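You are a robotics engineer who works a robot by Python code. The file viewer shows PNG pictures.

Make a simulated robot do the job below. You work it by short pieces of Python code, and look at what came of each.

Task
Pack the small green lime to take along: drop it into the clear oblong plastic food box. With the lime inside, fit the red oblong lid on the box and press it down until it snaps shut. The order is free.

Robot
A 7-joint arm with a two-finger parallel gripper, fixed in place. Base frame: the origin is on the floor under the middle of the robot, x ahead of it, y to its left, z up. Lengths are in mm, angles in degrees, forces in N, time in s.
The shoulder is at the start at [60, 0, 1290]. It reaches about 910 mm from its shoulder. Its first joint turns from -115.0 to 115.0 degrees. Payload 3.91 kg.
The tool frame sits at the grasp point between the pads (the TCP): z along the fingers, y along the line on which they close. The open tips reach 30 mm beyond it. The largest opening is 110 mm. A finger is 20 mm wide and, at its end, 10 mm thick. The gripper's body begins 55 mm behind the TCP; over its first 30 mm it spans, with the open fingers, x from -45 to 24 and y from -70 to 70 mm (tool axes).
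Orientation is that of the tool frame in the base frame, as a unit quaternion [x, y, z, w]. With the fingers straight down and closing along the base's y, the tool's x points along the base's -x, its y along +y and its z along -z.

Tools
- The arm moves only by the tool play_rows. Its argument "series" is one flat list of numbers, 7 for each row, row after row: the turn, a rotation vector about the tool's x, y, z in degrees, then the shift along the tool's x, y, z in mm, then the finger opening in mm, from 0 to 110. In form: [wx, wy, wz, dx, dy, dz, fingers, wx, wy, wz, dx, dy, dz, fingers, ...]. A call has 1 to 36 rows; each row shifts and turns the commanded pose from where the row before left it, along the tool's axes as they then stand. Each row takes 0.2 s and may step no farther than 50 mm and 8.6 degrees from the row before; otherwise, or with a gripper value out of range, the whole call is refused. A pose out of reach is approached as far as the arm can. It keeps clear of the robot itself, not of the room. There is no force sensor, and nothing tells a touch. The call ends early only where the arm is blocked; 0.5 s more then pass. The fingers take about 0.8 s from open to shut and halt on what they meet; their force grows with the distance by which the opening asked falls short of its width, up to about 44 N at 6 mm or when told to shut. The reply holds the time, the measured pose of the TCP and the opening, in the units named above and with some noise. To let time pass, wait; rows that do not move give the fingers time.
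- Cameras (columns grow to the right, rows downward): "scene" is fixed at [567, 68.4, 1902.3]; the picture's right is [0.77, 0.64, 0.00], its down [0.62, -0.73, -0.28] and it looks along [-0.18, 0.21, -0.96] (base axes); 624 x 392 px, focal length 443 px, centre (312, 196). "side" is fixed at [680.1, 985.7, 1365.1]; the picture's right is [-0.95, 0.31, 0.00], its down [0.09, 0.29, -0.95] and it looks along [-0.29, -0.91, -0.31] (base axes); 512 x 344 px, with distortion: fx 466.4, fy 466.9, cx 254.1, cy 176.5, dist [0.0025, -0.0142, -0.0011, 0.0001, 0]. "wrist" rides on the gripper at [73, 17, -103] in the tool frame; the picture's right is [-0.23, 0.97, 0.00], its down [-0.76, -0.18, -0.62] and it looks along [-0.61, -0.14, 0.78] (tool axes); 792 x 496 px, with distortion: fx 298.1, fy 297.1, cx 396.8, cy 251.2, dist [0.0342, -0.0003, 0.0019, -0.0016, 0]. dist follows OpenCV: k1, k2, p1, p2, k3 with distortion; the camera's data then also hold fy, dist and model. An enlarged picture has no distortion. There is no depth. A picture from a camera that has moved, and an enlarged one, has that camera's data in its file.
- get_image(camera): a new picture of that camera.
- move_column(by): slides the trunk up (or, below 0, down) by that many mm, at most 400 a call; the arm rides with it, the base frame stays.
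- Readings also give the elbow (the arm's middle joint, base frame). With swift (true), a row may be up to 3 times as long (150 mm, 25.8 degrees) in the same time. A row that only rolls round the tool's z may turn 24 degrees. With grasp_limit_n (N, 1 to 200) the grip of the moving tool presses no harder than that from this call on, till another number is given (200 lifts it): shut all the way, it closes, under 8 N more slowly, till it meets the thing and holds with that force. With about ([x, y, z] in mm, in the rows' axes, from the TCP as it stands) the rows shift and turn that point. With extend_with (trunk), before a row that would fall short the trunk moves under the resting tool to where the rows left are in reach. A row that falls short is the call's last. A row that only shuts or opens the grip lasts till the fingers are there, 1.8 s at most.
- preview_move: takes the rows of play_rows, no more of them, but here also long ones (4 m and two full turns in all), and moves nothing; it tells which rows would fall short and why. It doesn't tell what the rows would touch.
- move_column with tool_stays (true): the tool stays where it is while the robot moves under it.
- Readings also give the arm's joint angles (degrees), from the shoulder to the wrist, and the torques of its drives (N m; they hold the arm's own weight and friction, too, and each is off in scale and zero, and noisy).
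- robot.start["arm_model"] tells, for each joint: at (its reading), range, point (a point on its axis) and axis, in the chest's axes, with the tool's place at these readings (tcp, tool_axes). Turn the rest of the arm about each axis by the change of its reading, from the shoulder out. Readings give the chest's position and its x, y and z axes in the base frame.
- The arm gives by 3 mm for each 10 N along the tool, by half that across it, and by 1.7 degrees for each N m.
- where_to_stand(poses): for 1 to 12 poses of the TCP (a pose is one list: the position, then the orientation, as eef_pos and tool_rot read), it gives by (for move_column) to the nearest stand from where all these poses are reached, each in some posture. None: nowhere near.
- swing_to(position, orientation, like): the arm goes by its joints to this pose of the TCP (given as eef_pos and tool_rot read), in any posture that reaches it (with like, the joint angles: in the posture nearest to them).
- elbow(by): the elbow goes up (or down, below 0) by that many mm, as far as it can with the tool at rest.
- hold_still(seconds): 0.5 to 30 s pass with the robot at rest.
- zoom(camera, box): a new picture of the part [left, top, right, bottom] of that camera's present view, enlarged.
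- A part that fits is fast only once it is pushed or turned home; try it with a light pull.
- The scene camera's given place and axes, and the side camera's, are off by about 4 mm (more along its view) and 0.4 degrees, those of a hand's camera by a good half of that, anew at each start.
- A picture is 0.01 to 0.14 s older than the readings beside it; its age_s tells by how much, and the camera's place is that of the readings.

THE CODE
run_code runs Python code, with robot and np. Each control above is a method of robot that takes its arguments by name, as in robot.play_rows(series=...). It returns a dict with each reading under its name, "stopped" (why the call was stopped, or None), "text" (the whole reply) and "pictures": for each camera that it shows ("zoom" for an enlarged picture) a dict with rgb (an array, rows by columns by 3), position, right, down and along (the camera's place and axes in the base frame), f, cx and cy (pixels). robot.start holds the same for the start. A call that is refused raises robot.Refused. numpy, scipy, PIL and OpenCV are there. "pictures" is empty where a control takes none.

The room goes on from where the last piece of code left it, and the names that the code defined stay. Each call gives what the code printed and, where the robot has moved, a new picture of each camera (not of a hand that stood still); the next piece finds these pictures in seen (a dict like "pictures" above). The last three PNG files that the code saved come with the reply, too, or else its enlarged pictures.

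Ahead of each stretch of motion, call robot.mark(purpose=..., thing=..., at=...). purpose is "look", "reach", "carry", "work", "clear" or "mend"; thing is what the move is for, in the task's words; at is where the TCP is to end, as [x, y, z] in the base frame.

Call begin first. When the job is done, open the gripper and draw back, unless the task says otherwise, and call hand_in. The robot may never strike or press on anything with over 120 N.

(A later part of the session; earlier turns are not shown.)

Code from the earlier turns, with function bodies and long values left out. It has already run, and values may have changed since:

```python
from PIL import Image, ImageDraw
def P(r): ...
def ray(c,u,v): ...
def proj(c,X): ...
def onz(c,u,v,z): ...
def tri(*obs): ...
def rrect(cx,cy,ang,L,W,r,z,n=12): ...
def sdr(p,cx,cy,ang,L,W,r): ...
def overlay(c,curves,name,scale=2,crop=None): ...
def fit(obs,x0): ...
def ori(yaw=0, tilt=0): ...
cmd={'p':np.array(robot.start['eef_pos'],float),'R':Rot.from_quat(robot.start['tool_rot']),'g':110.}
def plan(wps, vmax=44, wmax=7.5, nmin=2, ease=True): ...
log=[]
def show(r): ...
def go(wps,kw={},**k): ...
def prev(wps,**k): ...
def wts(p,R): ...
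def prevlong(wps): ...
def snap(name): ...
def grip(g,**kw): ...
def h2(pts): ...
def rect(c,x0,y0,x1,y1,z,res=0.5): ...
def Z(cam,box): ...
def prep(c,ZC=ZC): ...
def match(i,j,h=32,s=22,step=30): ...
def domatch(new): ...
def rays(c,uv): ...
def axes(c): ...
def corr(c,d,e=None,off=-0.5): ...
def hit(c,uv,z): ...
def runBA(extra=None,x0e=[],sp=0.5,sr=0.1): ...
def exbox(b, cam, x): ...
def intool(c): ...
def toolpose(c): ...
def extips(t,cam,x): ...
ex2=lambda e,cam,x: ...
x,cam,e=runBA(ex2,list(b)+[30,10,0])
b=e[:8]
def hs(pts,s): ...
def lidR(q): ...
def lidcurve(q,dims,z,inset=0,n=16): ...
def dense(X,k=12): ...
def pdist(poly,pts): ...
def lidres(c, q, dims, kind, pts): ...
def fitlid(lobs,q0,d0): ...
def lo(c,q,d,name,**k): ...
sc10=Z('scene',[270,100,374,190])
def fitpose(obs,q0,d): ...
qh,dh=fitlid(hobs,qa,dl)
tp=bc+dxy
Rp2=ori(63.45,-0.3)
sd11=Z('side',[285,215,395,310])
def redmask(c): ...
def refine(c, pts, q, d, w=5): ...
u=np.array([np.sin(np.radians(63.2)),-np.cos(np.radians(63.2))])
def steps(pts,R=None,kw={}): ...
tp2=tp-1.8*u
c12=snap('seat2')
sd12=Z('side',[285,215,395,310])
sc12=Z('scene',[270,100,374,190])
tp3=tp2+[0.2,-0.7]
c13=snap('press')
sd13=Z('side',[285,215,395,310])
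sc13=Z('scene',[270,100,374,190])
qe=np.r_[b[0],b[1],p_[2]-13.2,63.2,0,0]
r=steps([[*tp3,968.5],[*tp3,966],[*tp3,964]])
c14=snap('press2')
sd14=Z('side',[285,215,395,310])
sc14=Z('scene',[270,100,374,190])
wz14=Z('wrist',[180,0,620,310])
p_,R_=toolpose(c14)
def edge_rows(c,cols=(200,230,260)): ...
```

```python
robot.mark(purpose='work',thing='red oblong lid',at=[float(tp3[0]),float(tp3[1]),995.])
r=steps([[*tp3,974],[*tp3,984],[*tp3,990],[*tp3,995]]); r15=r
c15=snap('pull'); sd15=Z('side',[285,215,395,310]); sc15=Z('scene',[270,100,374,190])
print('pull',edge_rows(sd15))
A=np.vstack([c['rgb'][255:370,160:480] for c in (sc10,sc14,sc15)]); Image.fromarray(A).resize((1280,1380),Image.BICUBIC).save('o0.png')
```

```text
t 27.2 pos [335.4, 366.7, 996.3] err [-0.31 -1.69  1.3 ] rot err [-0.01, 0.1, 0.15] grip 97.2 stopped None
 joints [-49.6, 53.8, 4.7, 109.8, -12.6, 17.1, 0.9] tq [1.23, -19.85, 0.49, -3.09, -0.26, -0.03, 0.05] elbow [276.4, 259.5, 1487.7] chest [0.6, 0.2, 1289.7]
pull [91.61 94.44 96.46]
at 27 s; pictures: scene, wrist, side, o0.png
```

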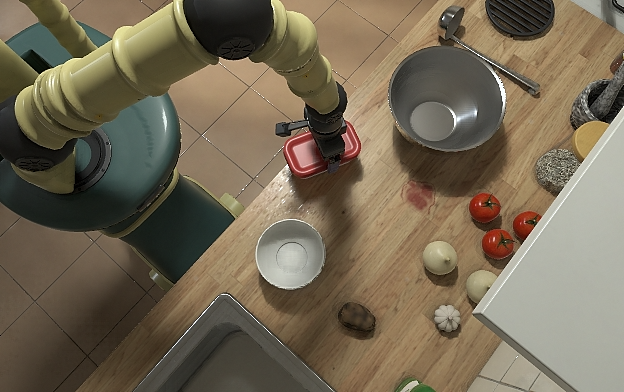

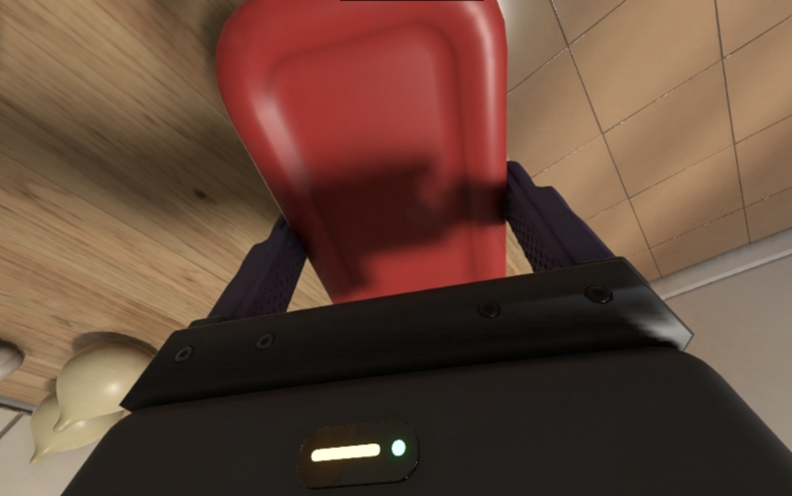

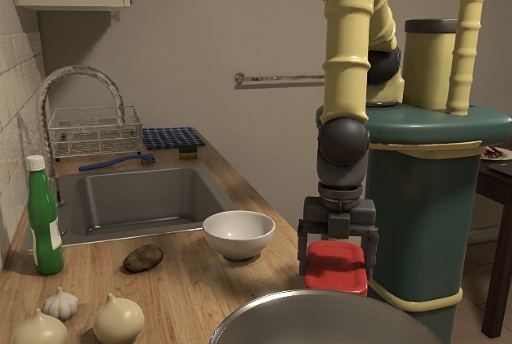

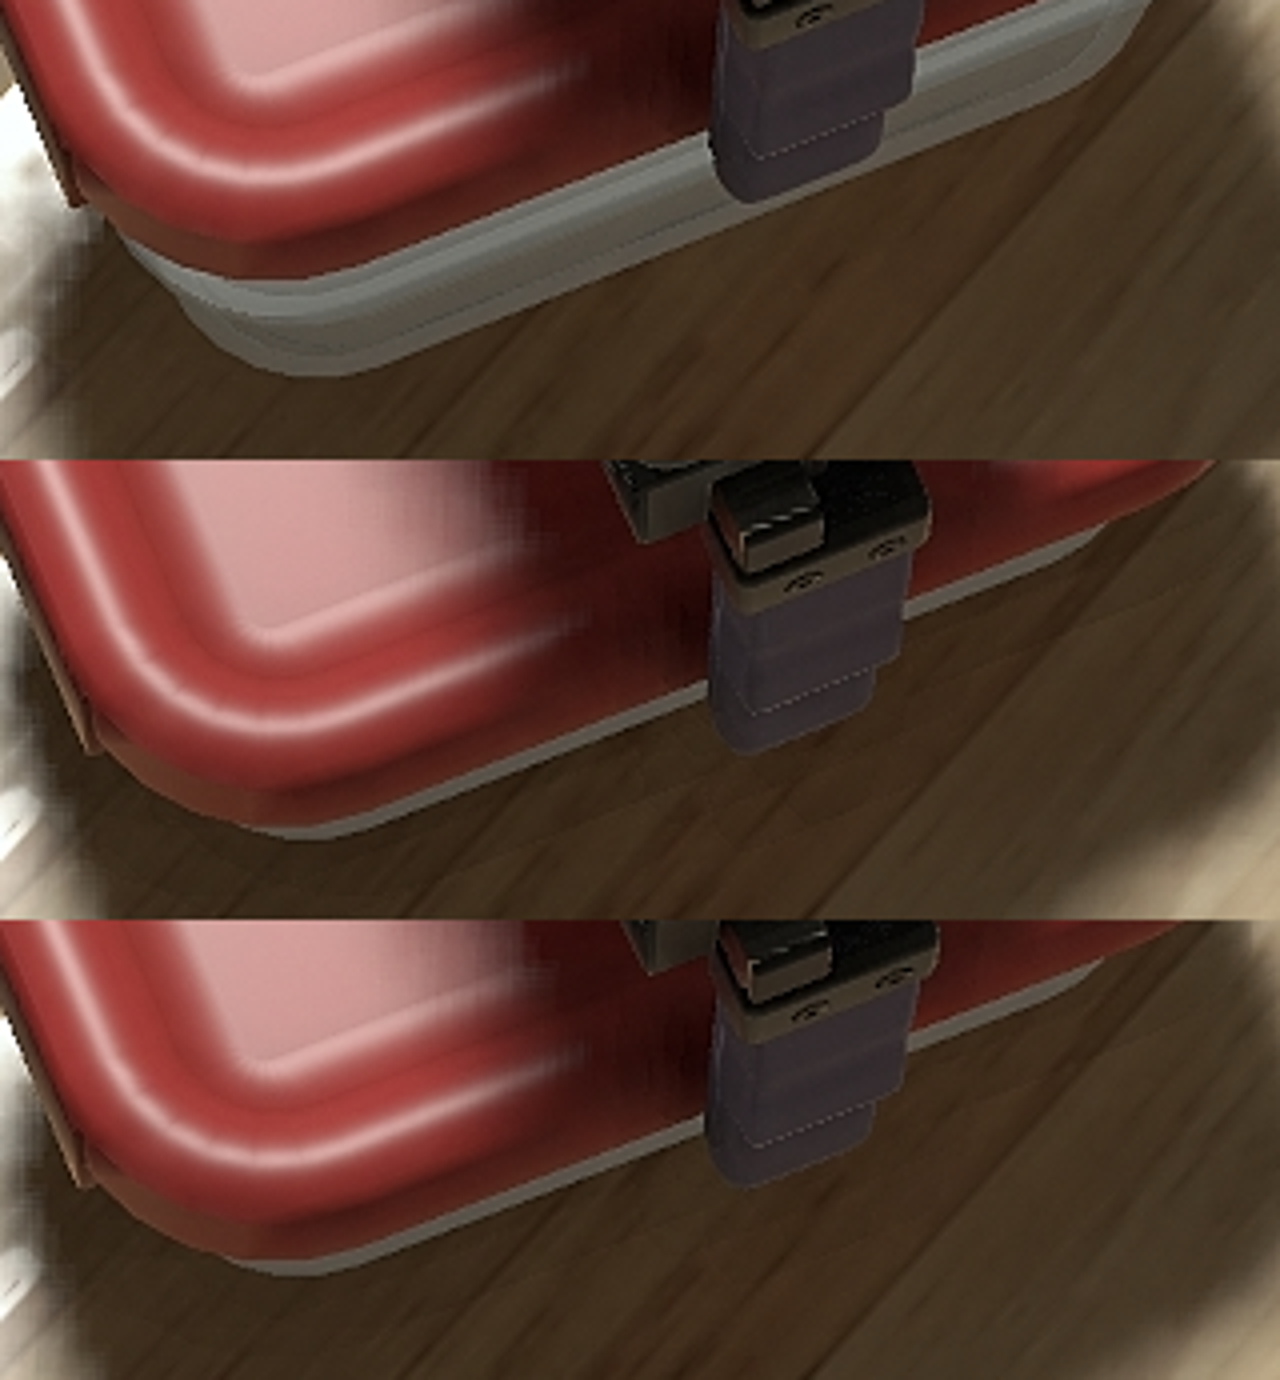

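```python
tp4=tp3+[0.8,0.3]
robot.mark(purpose='carry',thing='clear oblong plastic food box',at=[float(tp4[0]),float(tp4[1]),985.])
r=steps([[*tp4,990],[*tp4,986],[*tp4,983.5]])
robot.mark(purpose='clear',thing='red oblong lid',at=[float(tp4[0])-15,float(tp4[1])-25,1120.])
r=grip(110)
r=go([([*tp4,1030],Rp2,110),([tp4[0]-15,tp4[1]-25,1120],Rp2,110)],vmax=38)
sdE=Z('side',[285,215,395,310]); scE=Z('scene',[270,100,374,190]); wzE=Z('wrist',[250,0,570,240])
print(edge_rows(sdE))
```

```text
t 28.2 pos [337.3, 368.5, 986.4] err [ 0.79 -0.19  2.9 ] rot err [0.27, -0.13, 0.15] grip 97.2 stopped None
 joints [-49.9, 55.2, 4.2, 109.3, -12.8, 15.9, 1.1] tq [1.29, -19.35, 0.44, -2.85, -0.27, 0.22, 0.0] elbow [278.7, 263.3, 1481.0] chest [0.4, 0.1, 1289.8]
t 29.2 pos [336.9, 368.0, 986.0] err [ 0.39 -0.69  2.5 ] rot err [-0.01, 0.1, 0.15] grip 109.9 stopped None
 joints [-49.8, 55.4, 4.4, 109.1, -12.8, 16.3, 1.0] tq [0.79, -19.65, 0.14, -3.29, -0.32, 0.04, 0.11] elbow [278.4, 262.8, 1479.0] chest [0.4, -0.0, 1289.8]
t 30.6 pos [320.3, 342.3, 1121.9] err [-1.21 -1.39  1.9 ] rot err [0.15, 0.06, 0.15] grip 109.9 stopped None
 joints [-46.1, 35.4, 8.7, 117.4, -10.6, 28.2, -1.0] tq [1.37, -15.13, 0.91, -4.52, -0.25, 0.0, 0.01] elbow [231.4, 187.0, 1586.2] chest [0.4, -0.0, 1289.8]
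[111.82 115.18 117.24]
at 31 s; pictures: scene, wrist, side, 123_zoom.png, 124_zoom.png, 125_zoom.png
```

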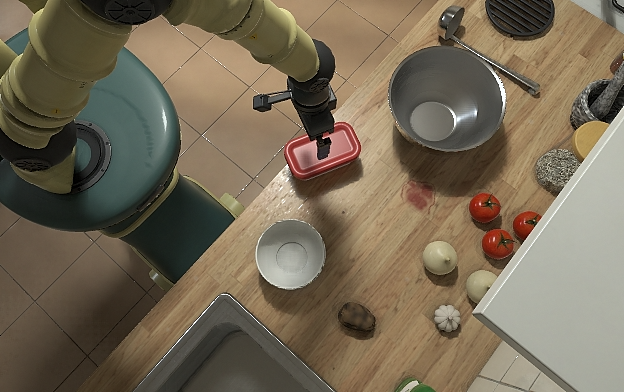

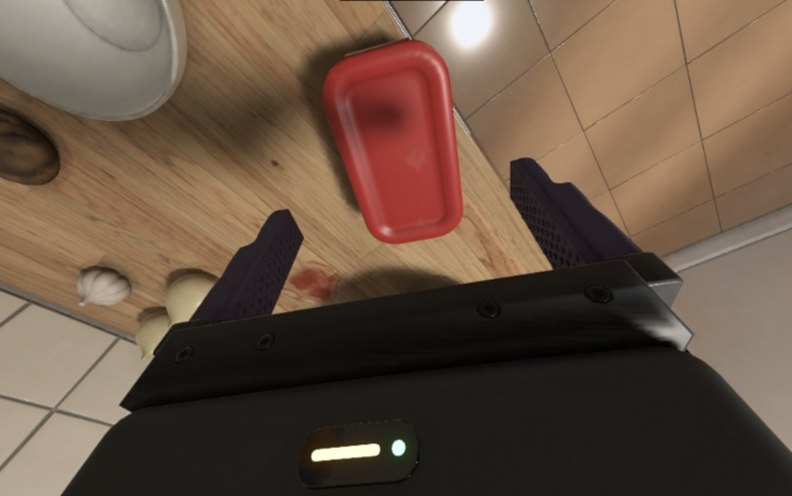

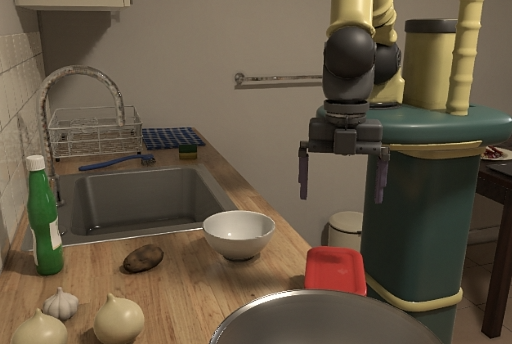

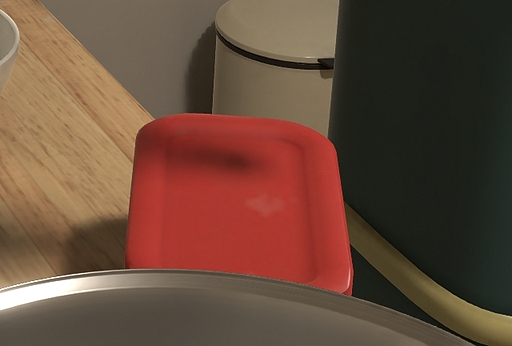

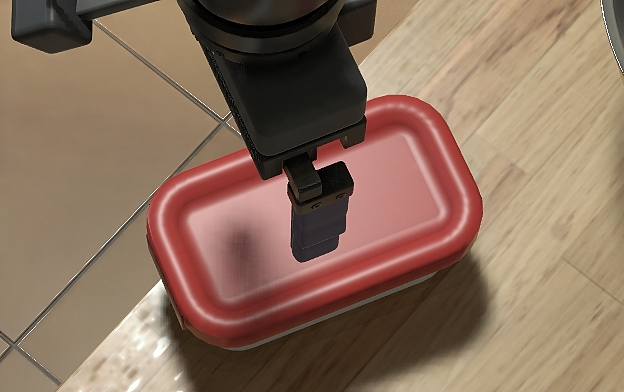

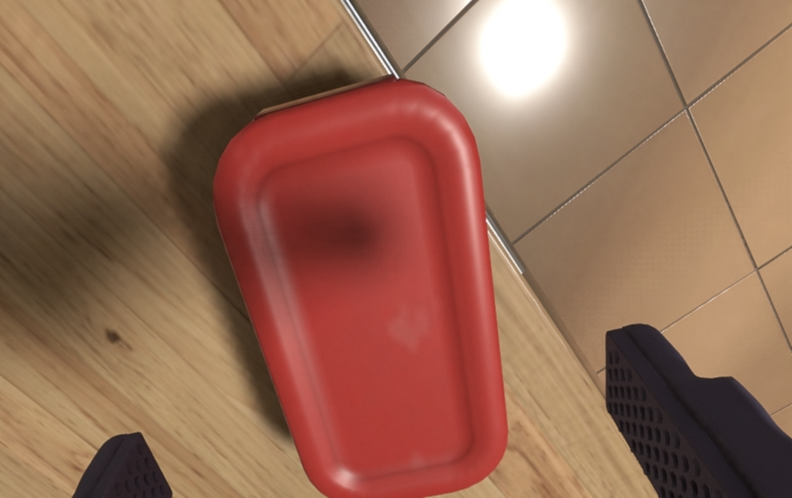

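```python
qE0=np.array([336.5,367,973.3,63.2,0,0])
oE=[((sdE,'side'),'sil',refine((sdE,'side'),[(137,133),(150,121),(180,114),(230,116),(280,120),(310,128),(332,143),(340,175),(348,230),(353,275),(133,170),(126,250)],qE0,dh,3)),
((scE,'scene'),'sil',refine((scE,'scene'),[(148,213),(155,192),(178,174),(235,152),(385,96),(410,96),(432,107),(452,140),(478,192),(482,215),(473,243),(450,262),(350,301),(255,338),(230,345),(205,340)],qE0,dh,4)),
((wzE,'wrist'),'sil',refine((wzE,'wrist'),[(214,190),(222,160),(240,132),(425,84),(455,105),(475,140),(486,210),(497,320),(507,430),(500,462),(478,484),(305,470),(265,350),(225,235)],qE0,dh,4))]
qE=fitpose(oE,qE0,dh)
a=robot.start['pictures']['scene']['rgb']; bb=seen['scene']['rgb']
Image.fromarray(np.vstack([a,bb])).resize((1248,1568),Image.BICUBIC).save('o0.png')
```

```text
[336.04 365.19 973.34  63.29  -0.78  -0.08] rms 0.6069022629433606
at 31 s; pictures: o0.png
```

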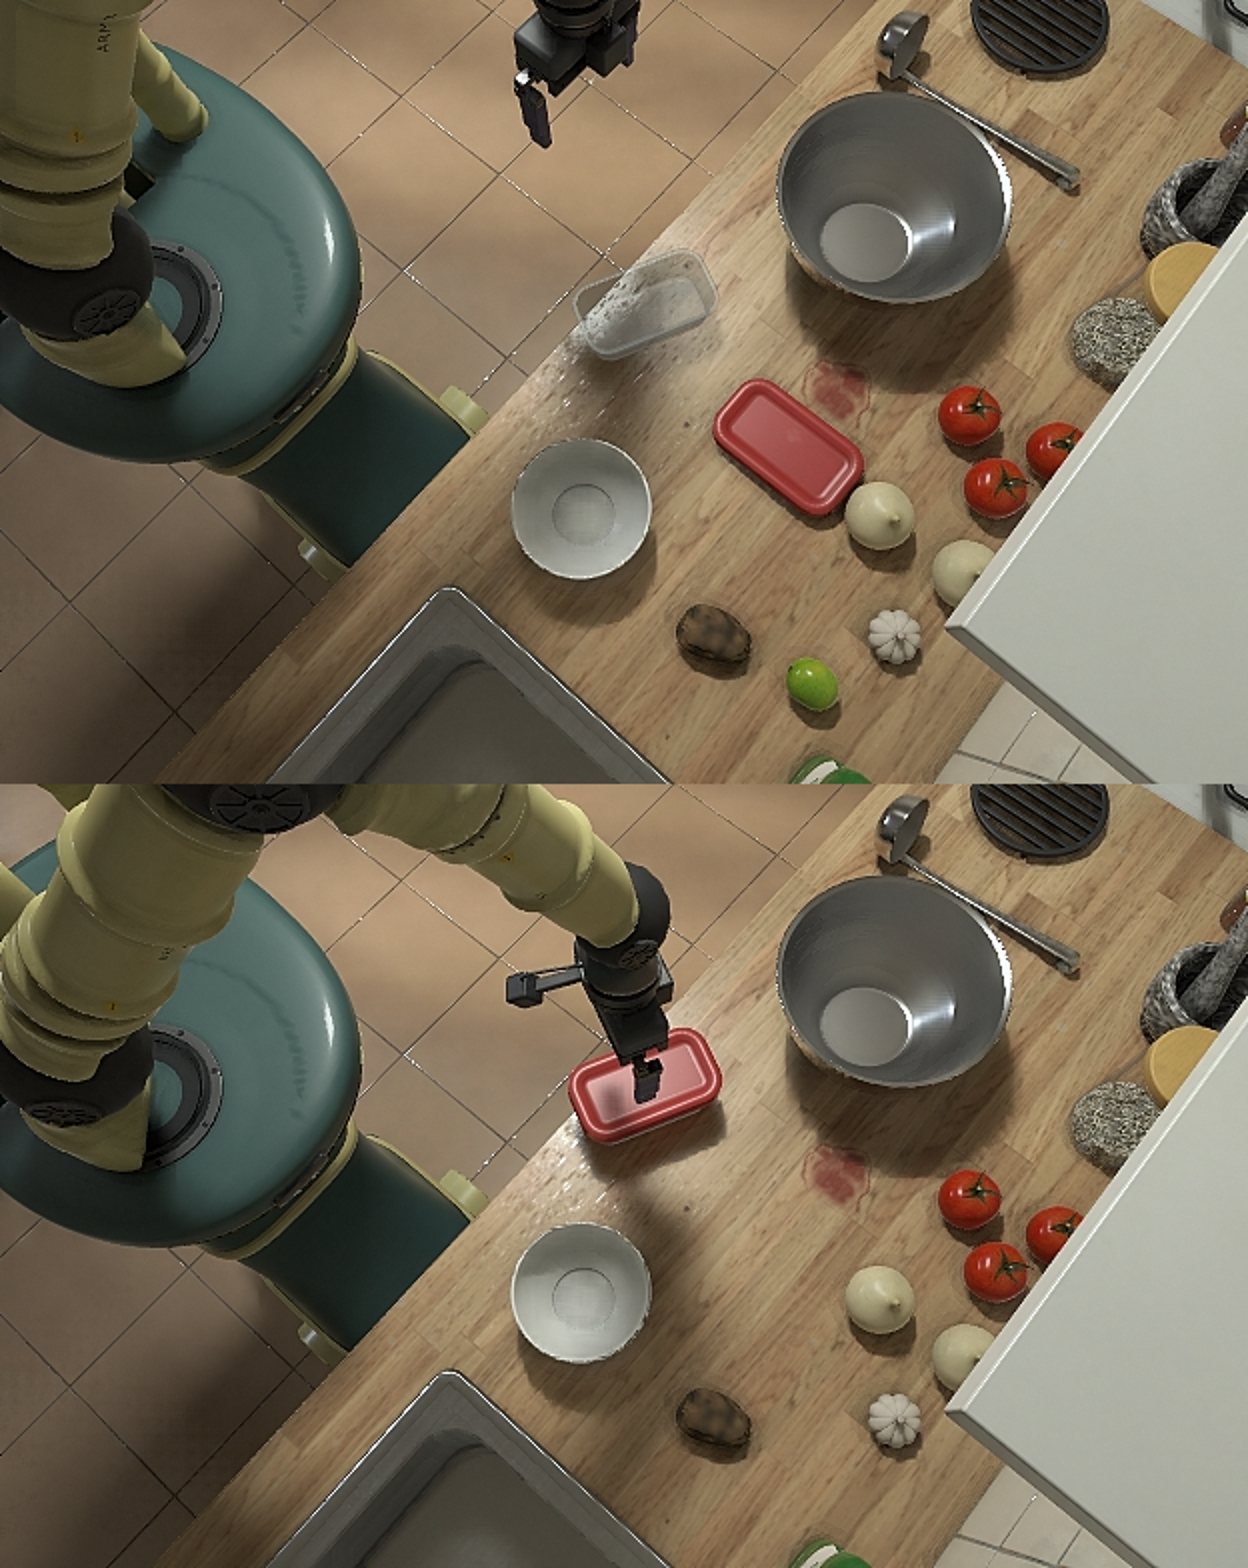

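Request:
hand_in()

```text
Handed in.
```

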